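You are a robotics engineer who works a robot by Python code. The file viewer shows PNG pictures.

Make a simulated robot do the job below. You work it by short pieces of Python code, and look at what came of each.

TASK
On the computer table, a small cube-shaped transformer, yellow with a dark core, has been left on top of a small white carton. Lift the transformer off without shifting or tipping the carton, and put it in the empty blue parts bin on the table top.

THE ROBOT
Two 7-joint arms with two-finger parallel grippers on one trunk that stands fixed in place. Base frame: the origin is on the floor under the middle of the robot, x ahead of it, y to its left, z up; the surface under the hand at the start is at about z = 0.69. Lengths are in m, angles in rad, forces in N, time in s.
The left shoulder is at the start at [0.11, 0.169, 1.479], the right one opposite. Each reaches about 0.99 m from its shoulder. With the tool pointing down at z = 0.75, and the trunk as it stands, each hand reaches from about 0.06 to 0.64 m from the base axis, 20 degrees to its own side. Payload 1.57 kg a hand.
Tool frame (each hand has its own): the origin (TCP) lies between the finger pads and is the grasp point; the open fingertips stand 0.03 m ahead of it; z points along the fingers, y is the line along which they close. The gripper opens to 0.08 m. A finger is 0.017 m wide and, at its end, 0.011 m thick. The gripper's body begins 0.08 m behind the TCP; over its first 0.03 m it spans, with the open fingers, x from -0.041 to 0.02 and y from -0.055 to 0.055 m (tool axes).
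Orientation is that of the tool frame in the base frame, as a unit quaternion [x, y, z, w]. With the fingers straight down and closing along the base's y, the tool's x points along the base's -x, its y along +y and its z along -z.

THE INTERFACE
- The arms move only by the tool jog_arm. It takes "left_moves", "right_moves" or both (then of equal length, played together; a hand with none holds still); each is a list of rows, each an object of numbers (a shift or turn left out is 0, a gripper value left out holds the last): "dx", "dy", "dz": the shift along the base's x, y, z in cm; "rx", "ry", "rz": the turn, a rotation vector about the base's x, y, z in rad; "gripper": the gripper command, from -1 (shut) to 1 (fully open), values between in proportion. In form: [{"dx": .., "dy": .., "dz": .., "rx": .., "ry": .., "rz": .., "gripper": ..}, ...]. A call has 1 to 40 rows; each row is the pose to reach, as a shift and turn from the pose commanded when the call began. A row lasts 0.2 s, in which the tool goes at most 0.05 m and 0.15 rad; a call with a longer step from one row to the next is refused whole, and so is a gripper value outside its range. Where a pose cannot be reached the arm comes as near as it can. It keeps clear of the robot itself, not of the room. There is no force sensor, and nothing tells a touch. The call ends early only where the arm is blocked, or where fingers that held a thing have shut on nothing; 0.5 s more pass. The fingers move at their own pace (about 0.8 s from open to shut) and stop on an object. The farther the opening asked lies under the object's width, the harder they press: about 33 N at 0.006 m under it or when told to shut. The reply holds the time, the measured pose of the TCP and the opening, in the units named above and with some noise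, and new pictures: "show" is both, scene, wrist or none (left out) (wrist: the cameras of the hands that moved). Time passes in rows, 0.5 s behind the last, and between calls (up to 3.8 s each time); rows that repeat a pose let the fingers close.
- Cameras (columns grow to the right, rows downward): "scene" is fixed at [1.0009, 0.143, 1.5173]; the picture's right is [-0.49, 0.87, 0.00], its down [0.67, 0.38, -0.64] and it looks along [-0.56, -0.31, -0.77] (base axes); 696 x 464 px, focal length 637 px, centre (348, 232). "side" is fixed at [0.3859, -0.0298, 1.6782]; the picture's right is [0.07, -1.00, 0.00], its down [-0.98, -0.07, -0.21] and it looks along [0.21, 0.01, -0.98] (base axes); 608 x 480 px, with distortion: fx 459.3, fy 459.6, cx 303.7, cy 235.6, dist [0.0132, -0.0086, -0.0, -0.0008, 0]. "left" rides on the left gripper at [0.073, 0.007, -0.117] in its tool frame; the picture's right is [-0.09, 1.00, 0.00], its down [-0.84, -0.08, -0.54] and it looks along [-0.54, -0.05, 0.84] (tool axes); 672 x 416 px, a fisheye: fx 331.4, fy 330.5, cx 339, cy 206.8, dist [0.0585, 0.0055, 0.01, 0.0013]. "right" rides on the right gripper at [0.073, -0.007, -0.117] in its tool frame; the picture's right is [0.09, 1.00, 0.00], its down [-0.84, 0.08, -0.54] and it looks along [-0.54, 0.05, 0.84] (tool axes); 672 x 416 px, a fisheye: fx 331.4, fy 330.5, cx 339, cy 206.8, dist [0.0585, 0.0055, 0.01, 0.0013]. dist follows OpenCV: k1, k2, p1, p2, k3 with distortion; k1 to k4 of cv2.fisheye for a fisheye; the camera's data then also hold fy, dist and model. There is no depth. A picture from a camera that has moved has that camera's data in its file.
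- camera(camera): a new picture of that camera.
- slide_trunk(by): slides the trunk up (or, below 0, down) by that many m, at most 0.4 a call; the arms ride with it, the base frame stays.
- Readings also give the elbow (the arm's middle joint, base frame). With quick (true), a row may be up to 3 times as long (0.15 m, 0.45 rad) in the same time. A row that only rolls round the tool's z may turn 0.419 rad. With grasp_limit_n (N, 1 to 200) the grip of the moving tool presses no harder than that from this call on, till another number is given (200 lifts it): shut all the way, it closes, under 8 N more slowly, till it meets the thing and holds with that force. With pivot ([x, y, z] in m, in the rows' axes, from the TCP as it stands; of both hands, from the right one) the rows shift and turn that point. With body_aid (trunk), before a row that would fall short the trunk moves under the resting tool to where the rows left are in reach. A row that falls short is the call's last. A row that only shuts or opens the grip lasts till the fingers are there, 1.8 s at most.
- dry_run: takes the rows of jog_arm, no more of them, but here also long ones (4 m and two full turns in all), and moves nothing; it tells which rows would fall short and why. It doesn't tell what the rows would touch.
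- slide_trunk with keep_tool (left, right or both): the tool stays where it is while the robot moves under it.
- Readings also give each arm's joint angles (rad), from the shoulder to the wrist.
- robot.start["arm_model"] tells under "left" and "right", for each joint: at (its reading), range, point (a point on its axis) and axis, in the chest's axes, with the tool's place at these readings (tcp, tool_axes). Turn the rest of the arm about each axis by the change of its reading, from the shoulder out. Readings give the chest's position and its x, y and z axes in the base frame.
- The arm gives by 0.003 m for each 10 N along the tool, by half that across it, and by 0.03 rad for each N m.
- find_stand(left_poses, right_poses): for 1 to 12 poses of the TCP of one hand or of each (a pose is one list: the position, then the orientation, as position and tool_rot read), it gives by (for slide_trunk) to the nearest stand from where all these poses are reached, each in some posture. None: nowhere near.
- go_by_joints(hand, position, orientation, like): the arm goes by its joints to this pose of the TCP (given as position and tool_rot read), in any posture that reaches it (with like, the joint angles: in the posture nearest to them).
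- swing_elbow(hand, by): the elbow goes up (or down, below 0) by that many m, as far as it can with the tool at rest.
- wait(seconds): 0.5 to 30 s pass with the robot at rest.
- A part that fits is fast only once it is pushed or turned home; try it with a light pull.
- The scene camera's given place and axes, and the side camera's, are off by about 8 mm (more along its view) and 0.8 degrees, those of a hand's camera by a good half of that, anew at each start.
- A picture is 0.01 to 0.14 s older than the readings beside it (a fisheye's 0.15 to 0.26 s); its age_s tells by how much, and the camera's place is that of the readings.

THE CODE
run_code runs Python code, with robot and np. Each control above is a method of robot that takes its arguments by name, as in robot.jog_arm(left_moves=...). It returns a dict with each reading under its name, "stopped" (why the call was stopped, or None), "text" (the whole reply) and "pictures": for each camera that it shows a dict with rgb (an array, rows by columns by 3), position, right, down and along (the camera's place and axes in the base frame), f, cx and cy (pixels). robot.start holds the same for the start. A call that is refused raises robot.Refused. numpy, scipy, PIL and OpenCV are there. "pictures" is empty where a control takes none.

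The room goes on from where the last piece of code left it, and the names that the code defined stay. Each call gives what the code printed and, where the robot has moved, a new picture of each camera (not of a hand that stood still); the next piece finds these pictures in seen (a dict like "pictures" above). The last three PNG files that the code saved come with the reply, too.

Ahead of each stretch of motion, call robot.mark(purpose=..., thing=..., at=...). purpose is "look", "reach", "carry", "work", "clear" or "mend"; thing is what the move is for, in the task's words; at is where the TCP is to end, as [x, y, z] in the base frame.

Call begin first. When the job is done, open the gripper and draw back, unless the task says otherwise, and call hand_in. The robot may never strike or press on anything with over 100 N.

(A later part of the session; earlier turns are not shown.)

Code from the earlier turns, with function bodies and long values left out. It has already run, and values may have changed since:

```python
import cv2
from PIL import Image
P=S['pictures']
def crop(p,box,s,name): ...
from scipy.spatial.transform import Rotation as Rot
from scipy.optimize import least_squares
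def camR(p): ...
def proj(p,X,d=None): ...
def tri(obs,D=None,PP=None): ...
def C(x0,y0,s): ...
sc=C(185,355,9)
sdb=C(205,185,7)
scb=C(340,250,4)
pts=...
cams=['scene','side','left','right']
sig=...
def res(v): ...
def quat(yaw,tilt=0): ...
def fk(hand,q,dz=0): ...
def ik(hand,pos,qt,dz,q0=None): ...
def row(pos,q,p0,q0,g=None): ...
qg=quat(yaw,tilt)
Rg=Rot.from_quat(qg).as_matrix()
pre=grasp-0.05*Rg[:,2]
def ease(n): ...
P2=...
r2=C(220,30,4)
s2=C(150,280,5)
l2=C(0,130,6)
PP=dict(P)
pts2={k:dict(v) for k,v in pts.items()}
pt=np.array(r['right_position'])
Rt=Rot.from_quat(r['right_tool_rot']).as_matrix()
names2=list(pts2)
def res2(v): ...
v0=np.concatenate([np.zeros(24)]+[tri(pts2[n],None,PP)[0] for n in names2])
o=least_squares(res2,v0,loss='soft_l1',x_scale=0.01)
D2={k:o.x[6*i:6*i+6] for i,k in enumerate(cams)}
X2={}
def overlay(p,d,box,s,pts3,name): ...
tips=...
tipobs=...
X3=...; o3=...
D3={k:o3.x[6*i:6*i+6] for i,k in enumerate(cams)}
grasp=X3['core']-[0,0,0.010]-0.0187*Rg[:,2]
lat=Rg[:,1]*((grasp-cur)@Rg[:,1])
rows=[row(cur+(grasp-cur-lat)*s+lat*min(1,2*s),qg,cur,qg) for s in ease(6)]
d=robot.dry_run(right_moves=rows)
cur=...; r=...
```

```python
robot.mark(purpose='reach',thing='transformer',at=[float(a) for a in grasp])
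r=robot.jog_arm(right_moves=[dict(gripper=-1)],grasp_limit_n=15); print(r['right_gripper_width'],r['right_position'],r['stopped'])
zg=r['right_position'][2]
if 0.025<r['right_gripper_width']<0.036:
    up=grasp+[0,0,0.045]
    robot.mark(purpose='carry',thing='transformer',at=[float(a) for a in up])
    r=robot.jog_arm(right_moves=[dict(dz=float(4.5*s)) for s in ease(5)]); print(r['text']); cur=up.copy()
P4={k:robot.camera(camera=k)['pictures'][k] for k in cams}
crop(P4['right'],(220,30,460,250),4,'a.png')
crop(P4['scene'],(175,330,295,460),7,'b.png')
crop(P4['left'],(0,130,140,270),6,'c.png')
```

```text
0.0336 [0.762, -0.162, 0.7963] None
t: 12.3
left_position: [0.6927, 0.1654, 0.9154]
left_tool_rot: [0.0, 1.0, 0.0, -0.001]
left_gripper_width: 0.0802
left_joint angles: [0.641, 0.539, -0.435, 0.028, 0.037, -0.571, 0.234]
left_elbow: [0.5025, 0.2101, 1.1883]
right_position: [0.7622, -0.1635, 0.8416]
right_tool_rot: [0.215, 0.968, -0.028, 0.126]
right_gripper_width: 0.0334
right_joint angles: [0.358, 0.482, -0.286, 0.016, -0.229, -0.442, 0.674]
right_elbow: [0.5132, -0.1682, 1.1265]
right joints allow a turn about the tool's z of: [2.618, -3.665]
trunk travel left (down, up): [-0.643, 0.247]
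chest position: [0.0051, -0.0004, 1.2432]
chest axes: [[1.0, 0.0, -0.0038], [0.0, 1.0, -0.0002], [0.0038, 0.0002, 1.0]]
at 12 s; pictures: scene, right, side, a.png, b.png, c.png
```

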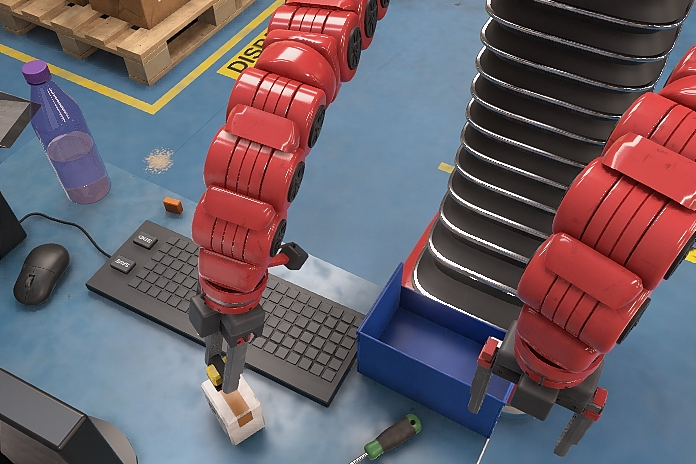

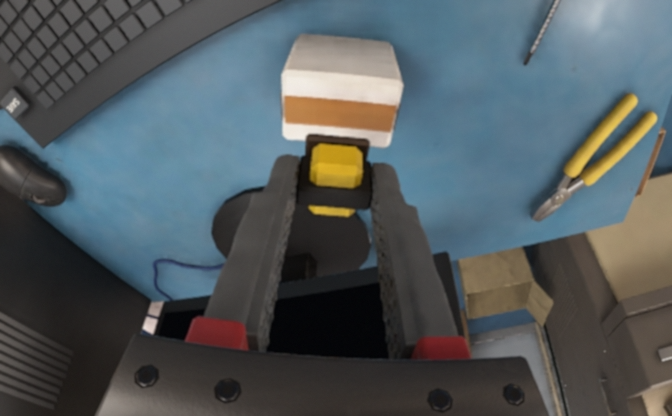

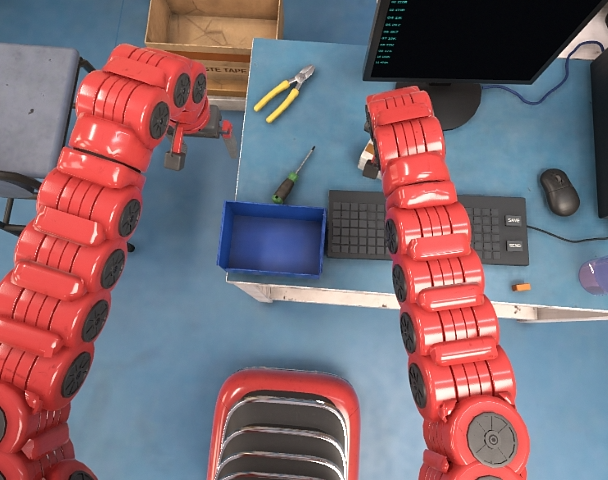

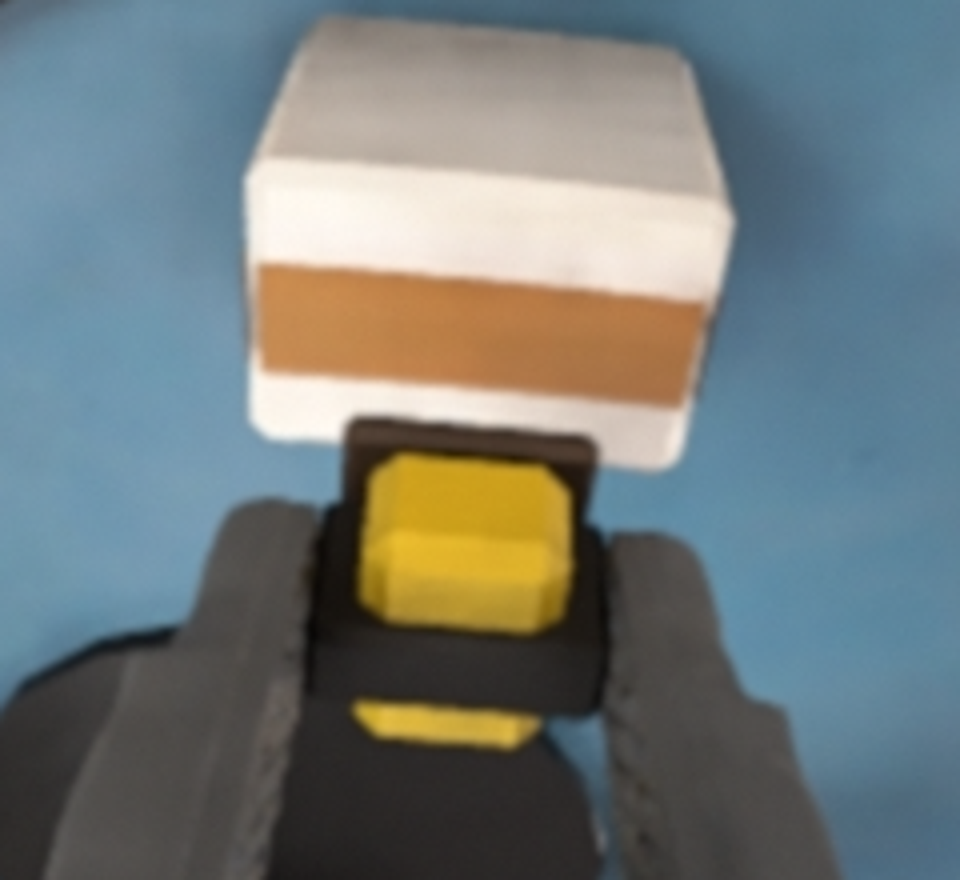

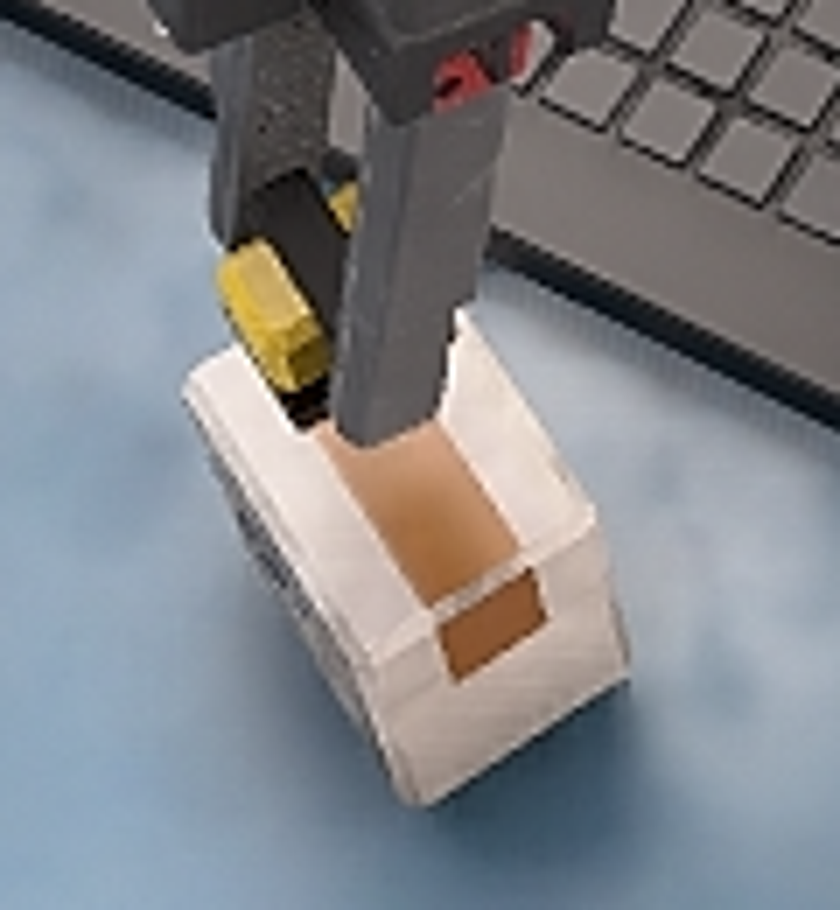

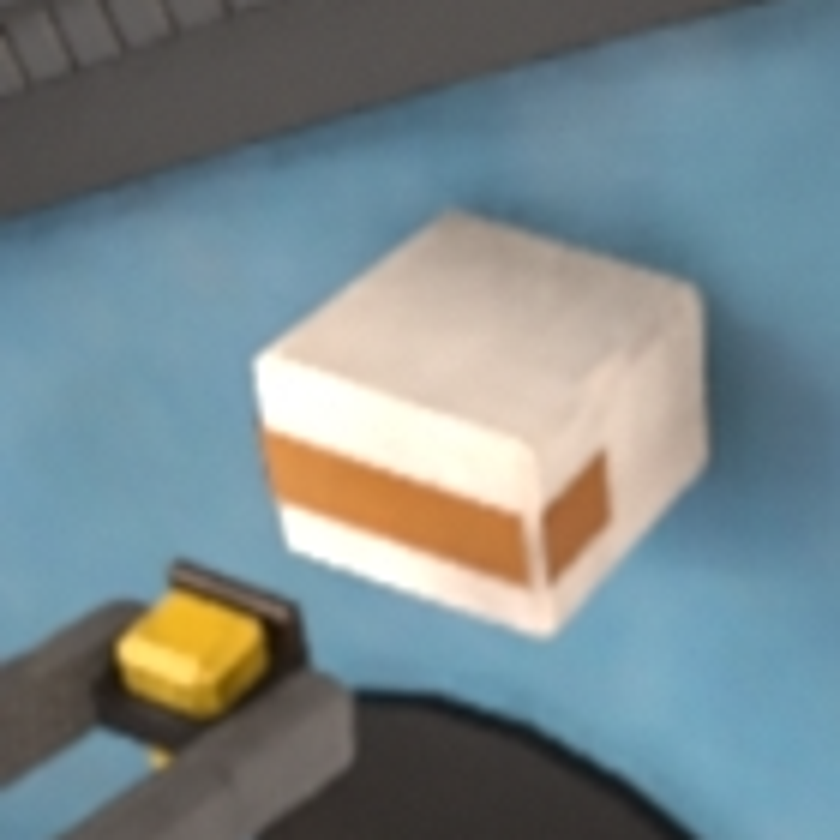

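```python
from scipy.interpolate import PchipInterpolator
def path(W,n,g=None):
    W=np.array(W,float); L=np.concatenate([[0],np.cumsum(np.linalg.norm(np.diff(W[:,:3],axis=0),axis=1))])
    f=PchipInterpolator(L/L[-1],W); qs=quat(*np.radians(W[0,3:5]))
    V=f(ease(n))
    return [row(v[:3],quat(*np.radians(v[3:5])),W[0,:3],qs,g) for v in V],V
hov=np.array([0.562,0.035,0.755])
W=[[*cur,-25,15],[0.71,-0.122,0.865,-21,11],[0.625,-0.045,0.868,-14,6],[0.578,0.018,0.85,-9,6],[0.563,0.034,0.80,-6,12],[*hov,-5,15]]
rows,V=path(W,16); print(V.round(3))
d=robot.dry_run(right_moves=rows); print(d['text'])
if 'every row' in d['text']:
    robot.mark(purpose='carry',thing='transformer',at=[0.562,0.035,0.733])
    r=robot.jog_arm(right_moves=rows); print(r['text']); cur=hov.copy()
    P5={k:robot.camera(camera=k)['pictures'][k] for k in cams}
    crop(P5['scene'],(340,250,560,464),4,'b.png')
    crop(P5['left'],(0,0,330,150),3,'c.png')
```

```text
[[  0.76   -0.16    0.842 -24.776  14.749]
 [  0.752  -0.154   0.848 -24.138  14.051]
 [  0.738  -0.144   0.856 -23.134  12.998]
 [  0.72   -0.13    0.863 -21.804  11.711]
 [  0.7    -0.113   0.866 -20.186  10.27 ]
 [  0.676  -0.094   0.867 -18.32    8.486]
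 [  0.651  -0.071   0.868 -16.283   6.82 ]
 [  0.627  -0.047   0.868 -14.171   6.005]
 [  0.604  -0.018   0.865 -12.031   6.   ]
 [  0.585   0.009   0.856  -9.965   6.   ]
 [  0.573   0.024   0.841  -8.098   6.834]
 [  0.564   0.033   0.813  -6.488  10.633]
 [  0.563   0.034   0.789  -5.662  12.889]
 [  0.562   0.035   0.771  -5.219  14.138]
 [  0.562   0.035   0.759  -5.038  14.798]
 [  0.562   0.035   0.755  -5.     15.   ]]
every row is in reach
t: 17.3
left_position: [0.6934, 0.1667, 0.9151]
left_tool_rot: [0.0, 1.0, 0.0, -0.001]
left_gripper_width: 0.0802
left_joint angles: [0.635, 0.541, -0.431, 0.026, 0.038, -0.569, 0.232]
left_elbow: [0.4988, 0.2105, 1.193]
right_position: [0.5612, 0.0358, 0.7557]
right_tool_rot: [0.042, 0.991, -0.007, 0.129]
right_gripper_width: 0.0334
right_joint angles: [-0.056, 0.126, -0.496, 0.372, -1.025, -0.548, 0.202]
right_elbow: [0.3015, 0.0193, 0.9833]
right joints allow a turn about the tool's z of: [2.793, -3.316]
trunk travel left (down, up): [-0.643, 0.247]
chest position: [0.0032, 0.0016, 1.244]
chest axes: [[1.0, 0.0, -0.003], [0.0, 1.0, -0.0007], [0.003, 0.0007, 1.0]]
at 17 s; pictures: scene, right, side, b.png, c.png
```

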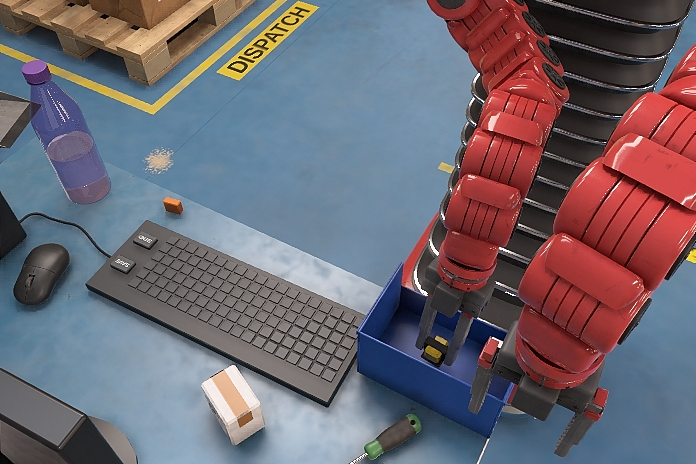

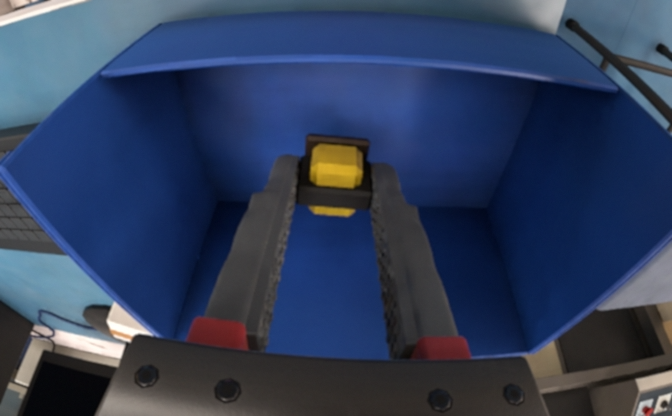

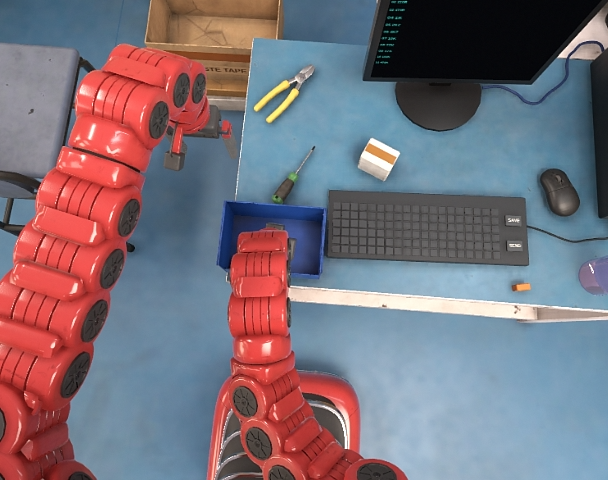

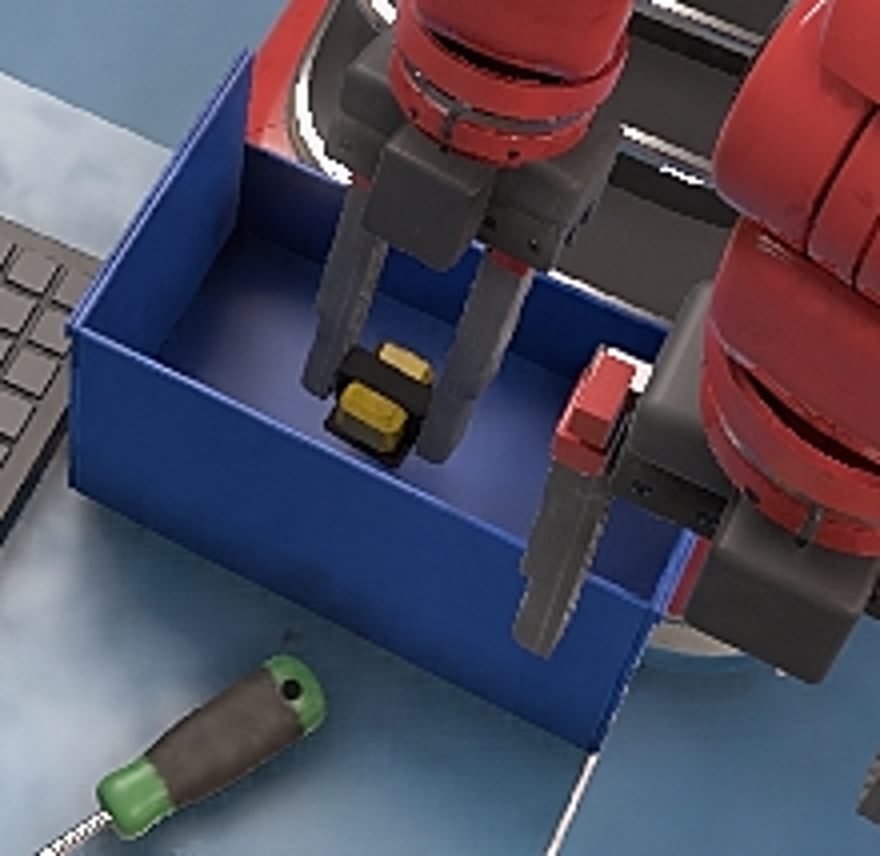

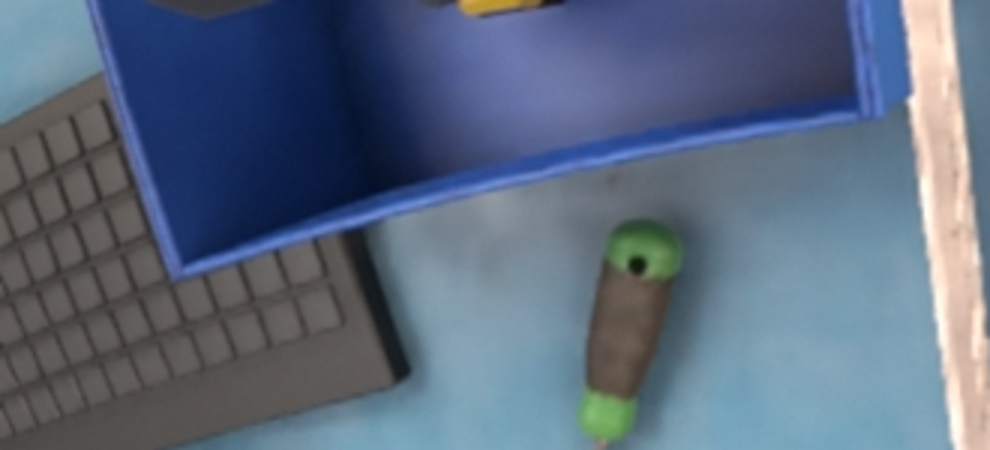

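```python
PP['right5']=P5['right']; D3['right5']=D3['right']
for n,ob in {'f++':dict(right5=(488,208),side=sdb(205,207)),'f+-':dict(right5=(217,201),side=sdb(815,255)),
 'out--':dict(right5=(161,24),side=sdb(797,658)),'lip--':dict(right5=(103,74),side=sdb(800,630),scene=scb(247,146))}.items():
    print(n,*[a.round(4) for a in tri(ob,D3,PP)])
def onz(k,uv,z):
    return least_squares(lambda x:proj(PP[k],[x[0],x[1],z],D3[k])[0]-uv,[0.56,0.04]).x.round(4)
for z in [0.690,0.694,0.698,0.702]:
    print(z,onz('right5',(488,208),z),onz('right5',(217,201),z),'scene in--',onz('scene',scb(238,227),z),'out',onz('scene',scb(72,487),z),onz('scene',scb(597,752),z))
print({n:X3[n].round(4) for n in X3 if 'bin' in n})
im=np.clip(P5['right']['rgb'].astype(float)*1.9,0,255).astype(np.uint8); crop({'rgb':im},(150,40,560,260),3,'a.png')
```

```text
f++ [0.6279 0.1412 0.6976] [-0.1713  0.0553 -0.4965  0.2397]
f+- [ 0.6294 -0.0495  0.6947] [-0.1872 -0.1044 -0.5108 -0.4179]
out-- [ 0.5066 -0.0533  0.6878] [-0.1571 -0.3541 -0.2622 -1.6003]
lip-- [ 0.5066 -0.0501  0.7455] [-0.4817 -0.2553 -1.3756 -1.1168 -0.1629  1.0478]
0.69 [0.6361 0.1465] [ 0.6345 -0.0521] scene in-- [ 0.5041 -0.0514] out [ 0.6305 -0.0544] [0.6308 0.1432]
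0.694 [0.6318 0.1438] [ 0.6302 -0.0498] scene in-- [ 0.5065 -0.0504] out [ 0.6323 -0.0535] [0.6327 0.1433]
0.698 [0.6274 0.141 ] [ 0.6259 -0.0475] scene in-- [ 0.5089 -0.0495] out [ 0.6341 -0.0525] [0.6345 0.1433]
0.702 [0.6231 0.1383] [ 0.6216 -0.0451] scene in-- [ 0.5114 -0.0485] out [ 0.636  -0.0515] [0.6363 0.1433]
{'bin+-': array([ 0.6298, -0.0544,  0.7986]), 'bin++': array([0.6306, 0.1446, 0.796 ]), 'bin-+': array([0.5029, 0.1437, 0.7966]), 'bin--': array([ 0.5036, -0.0552,  0.7993])}
at 17 s; pictures: a.png
```

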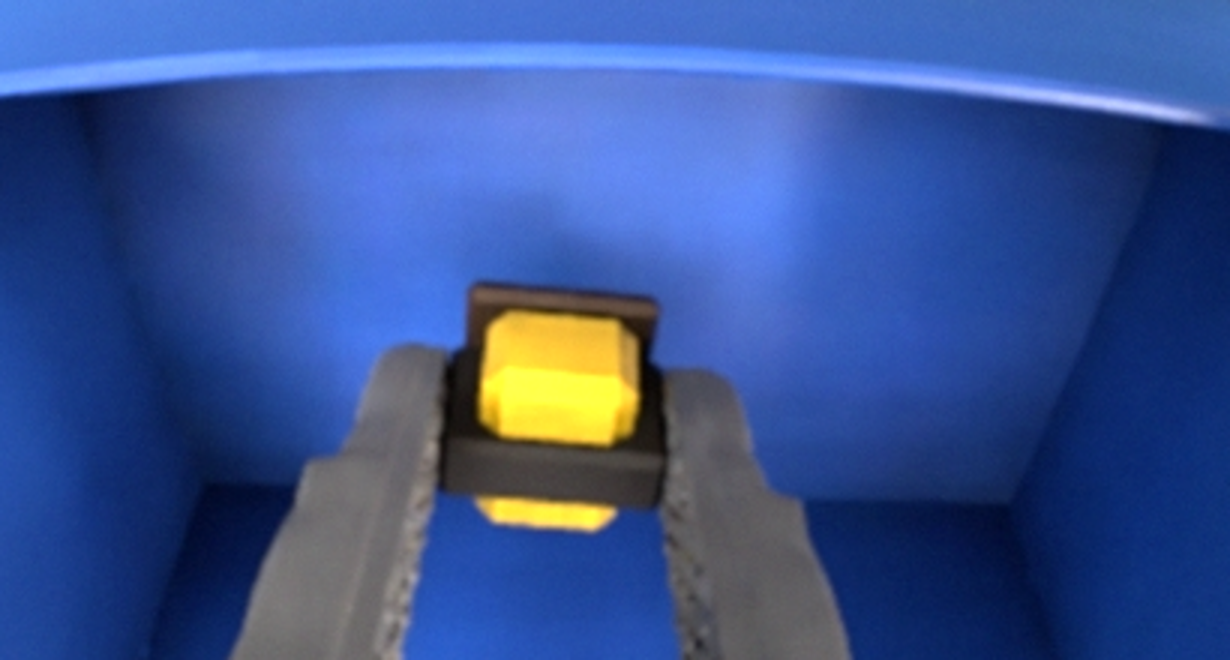

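```python
place=cur-[0,0,0.0245]
robot.mark(purpose='carry',thing='transformer',at=[float(a) for a in place])
r=robot.jog_arm(right_moves=[dict(dz=v) for v in (-0.7,-1.5,-2.0,-2.3,-2.45)]); print(r['text']); cur=place.copy()
P6={k:robot.camera(camera=k)['pictures'][k] for k in cams}
im=np.clip(P6['right']['rgb'].astype(float)*1.9,0,255).astype(np.uint8); crop({'rgb':im},(150,40,560,260),3,'a.png')
crop(P6['scene'],(390,300,490,400),8,'b.png')
crop(P6['left'],(100,0,260,80),6,'c.png')
```

```text
t: 18.6
left_position: [0.6934, 0.1667, 0.9151]
left_tool_rot: [0.0, 1.0, 0.0, -0.001]
left_gripper_width: 0.0802
left_joint angles: [0.635, 0.541, -0.431, 0.026, 0.038, -0.569, 0.232]
left_elbow: [0.4988, 0.2105, 1.193]
right_position: [0.5612, 0.0359, 0.7318]
right_tool_rot: [0.042, 0.991, -0.007, 0.129]
right_gripper_width: 0.0334
right_joint angles: [-0.021, 0.119, -0.483, 0.353, -0.988, -0.524, 0.237]
right_elbow: [0.3009, 0.013, 0.9668]
right joints allow a turn about the tool's z of: [2.618, -3.316]
trunk travel left (down, up): [-0.643, 0.247]
chest position: [0.0032, 0.0016, 1.244]
chest axes: [[1.0, 0.0, -0.003], [0.0, 1.0, -0.0007], [0.003, 0.0007, 1.0]]
at 19 s; pictures: scene, right, side, a.png, b.png, c.png
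```

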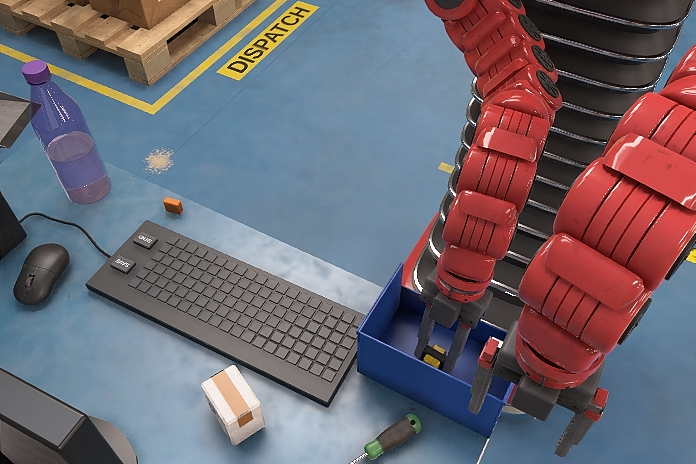

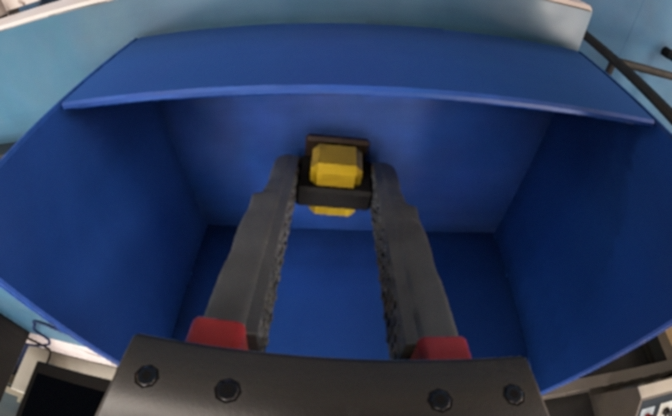

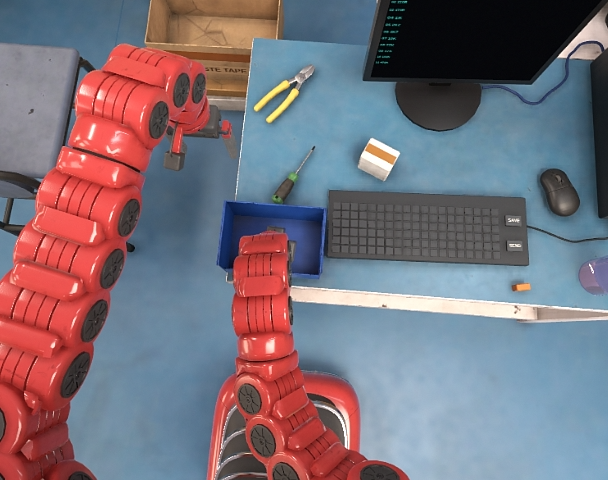

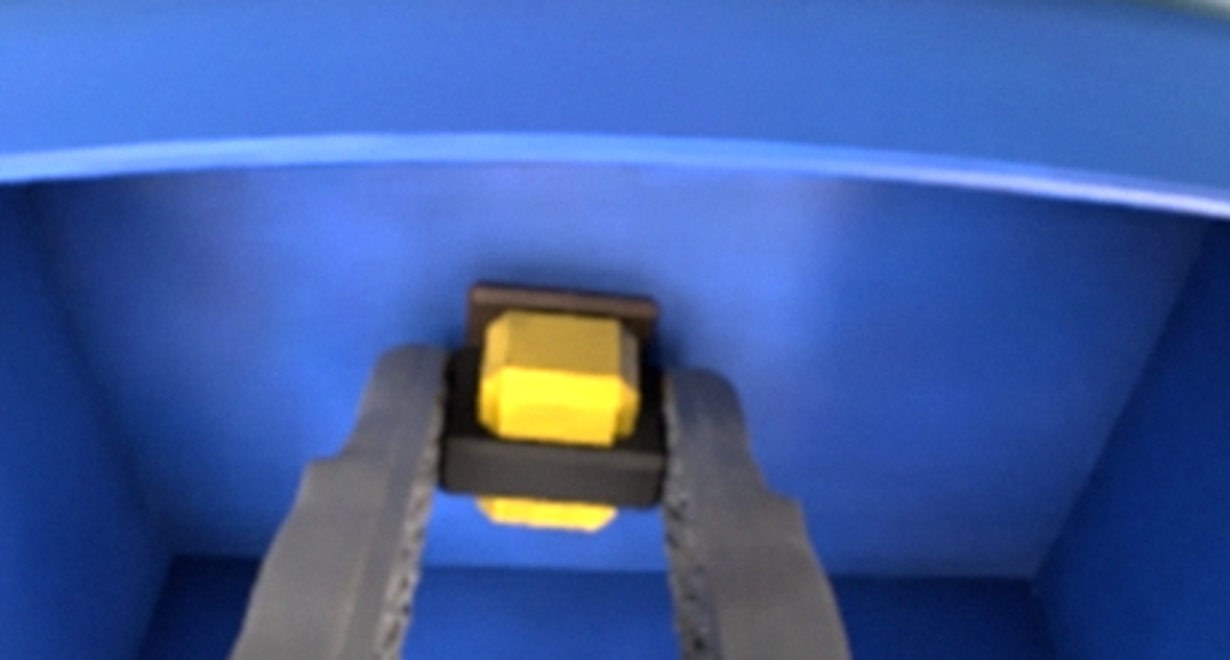

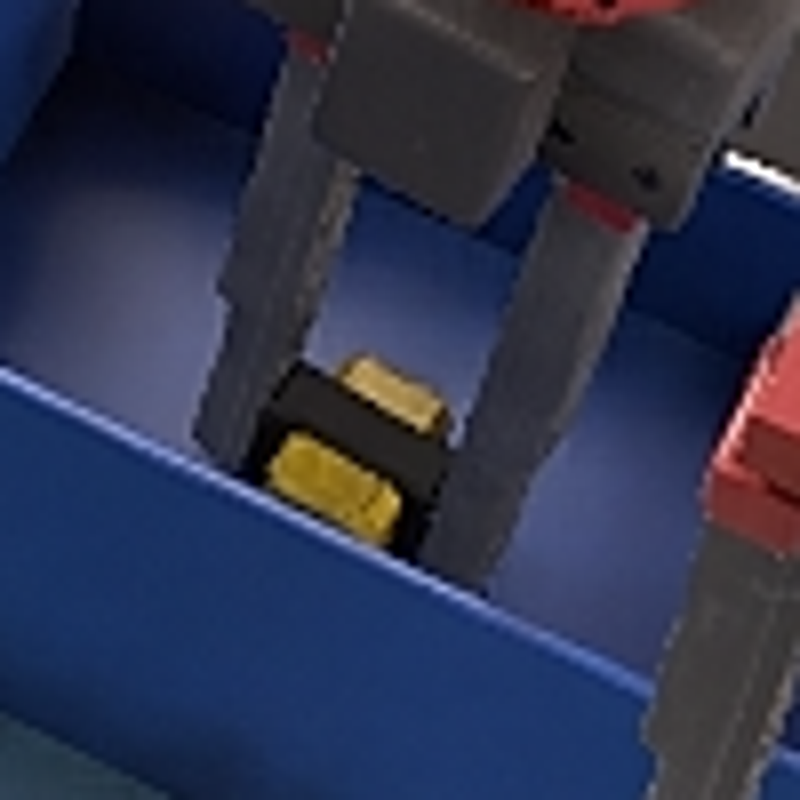

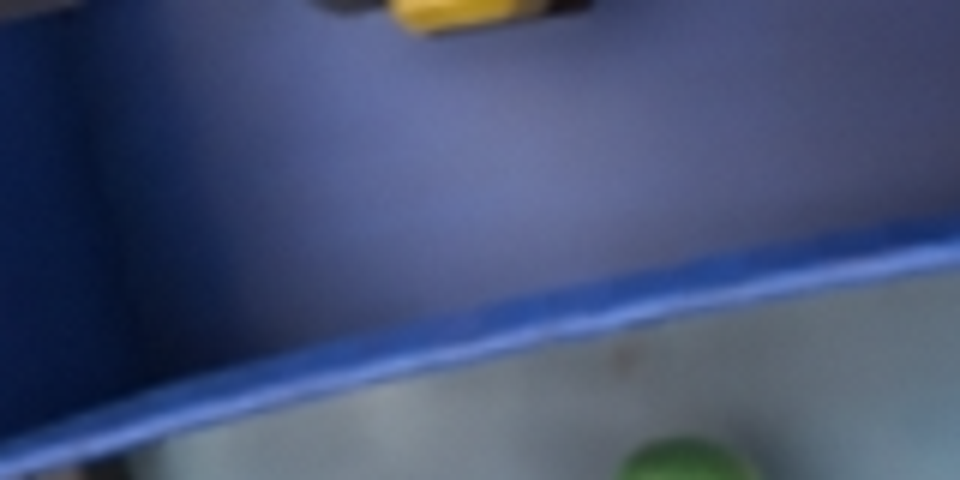

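```python
end=np.array([0.545,0.01,0.90])
rows,V=path([[*cur,-5,15],[0.555,0.035,0.80,-5,15],[*end,-5,15]],9)
for w,v in zip(rows,V): w['gripper']=0.4 if v[2]<0.80 else 1.0
rows=[dict(gripper=0.4)]+rows
d=robot.dry_run(right_moves=rows); print(d['text'])
if 'every row' in d['text']:
    robot.mark(purpose='clear',thing='transformer',at=[float(a) for a in end])
    r=robot.jog_arm(right_moves=rows); print(r['text']); cur=end.copy()
    P7={k:robot.camera(camera=k)['pictures'][k] for k in cams}
    crop({'rgb':np.hstack([P['scene']['rgb'][355:455,185:285],P7['scene']['rgb'][355:455,185:285]])},(0,0,200,100),6,'a.png')
    crop(P7['scene'],(340,250,560,464),4,'b.png')
```

```text
every row is in reach
t: 21.6
left_position: [0.6934, 0.1668, 0.9151]
left_tool_rot: [0.0, 1.0, 0.0, -0.001]
left_gripper_width: 0.0802
left_joint angles: [0.635, 0.541, -0.431, 0.026, 0.04, -0.569, 0.232]
left_elbow: [0.5016, 0.2084, 1.1885]
right_position: [0.5438, 0.0107, 0.9017]
right_tool_rot: [0.042, 0.991, -0.006, 0.129]
right_gripper_width: 0.0801
right_joint angles: [-0.269, 0.202, -0.541, 0.489, -1.342, -0.682, -0.093]
right_elbow: [0.304, 0.0467, 1.0628]
right joints allow a turn about the tool's z of: [2.967, -2.793]
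trunk travel left (down, up): [-0.643, 0.247]
chest position: [0.003, 0.0014, 1.2433]
chest axes: [[1.0, 0.0, -0.003], [0.0, 1.0, -0.0008], [0.003, 0.0008, 1.0]]
at 22 s; pictures: scene, right, side, a.png, b.png
```

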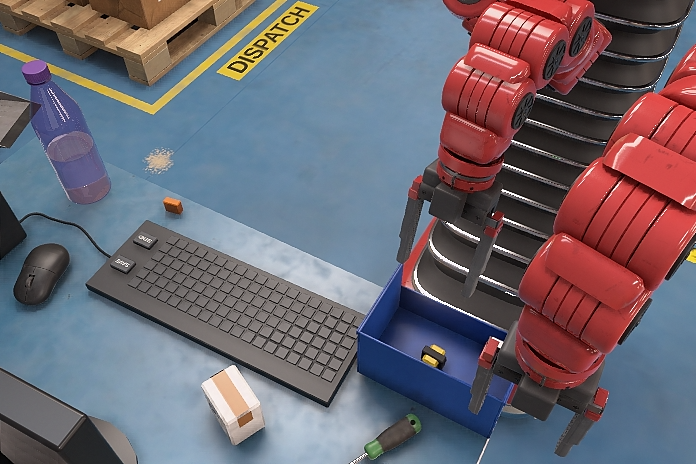

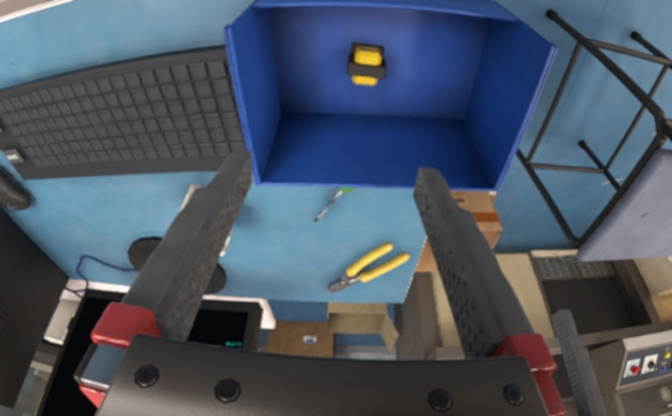

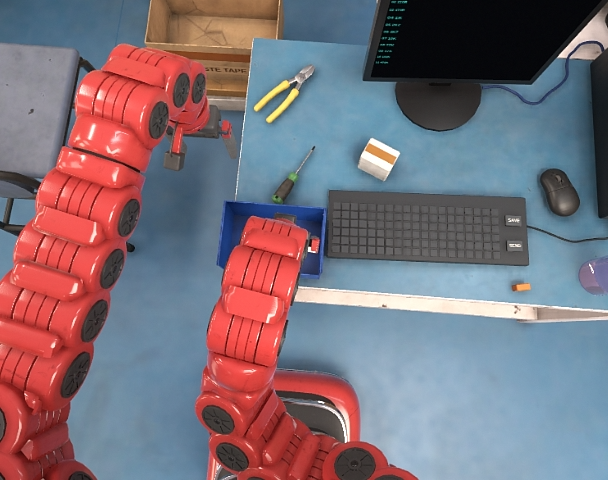

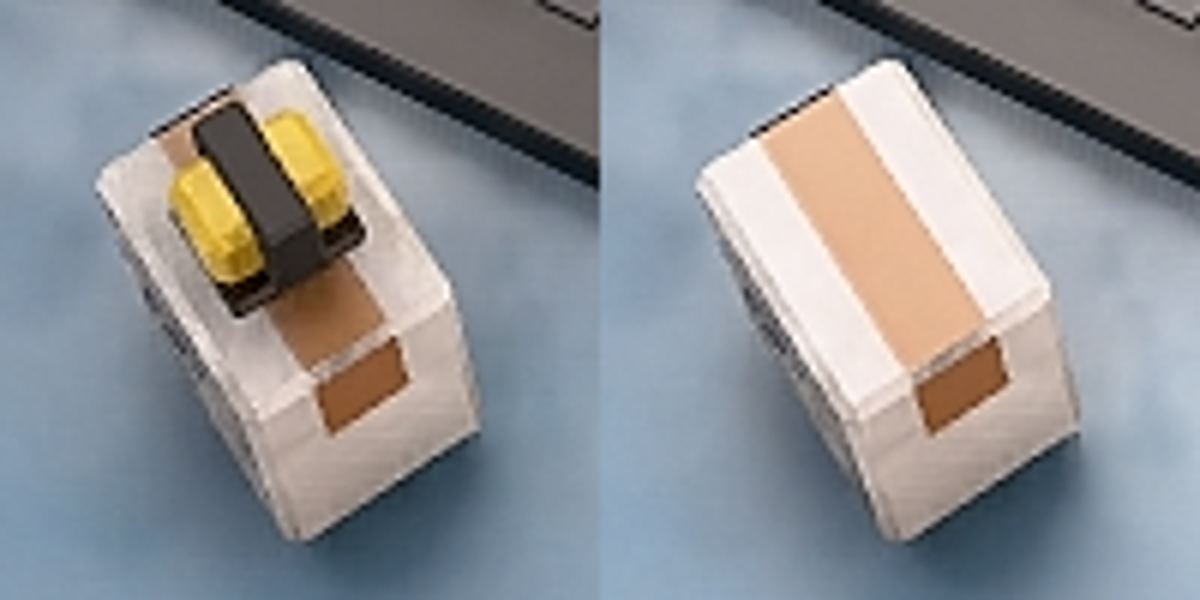

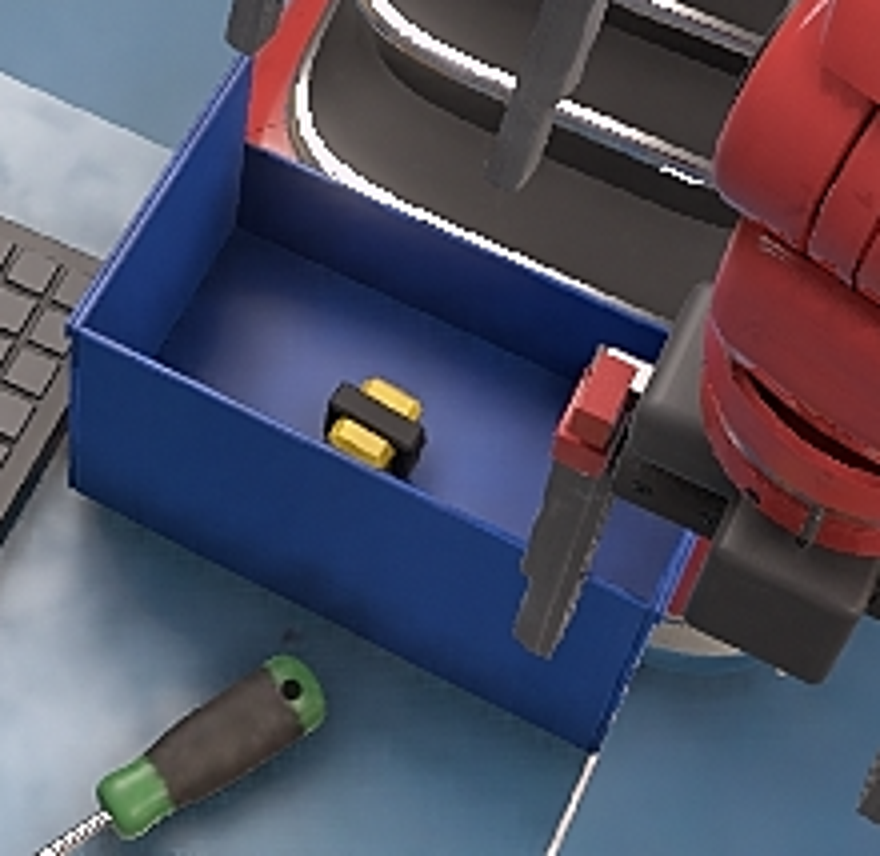

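Request:
hand_in()

```text
Handed in.
```

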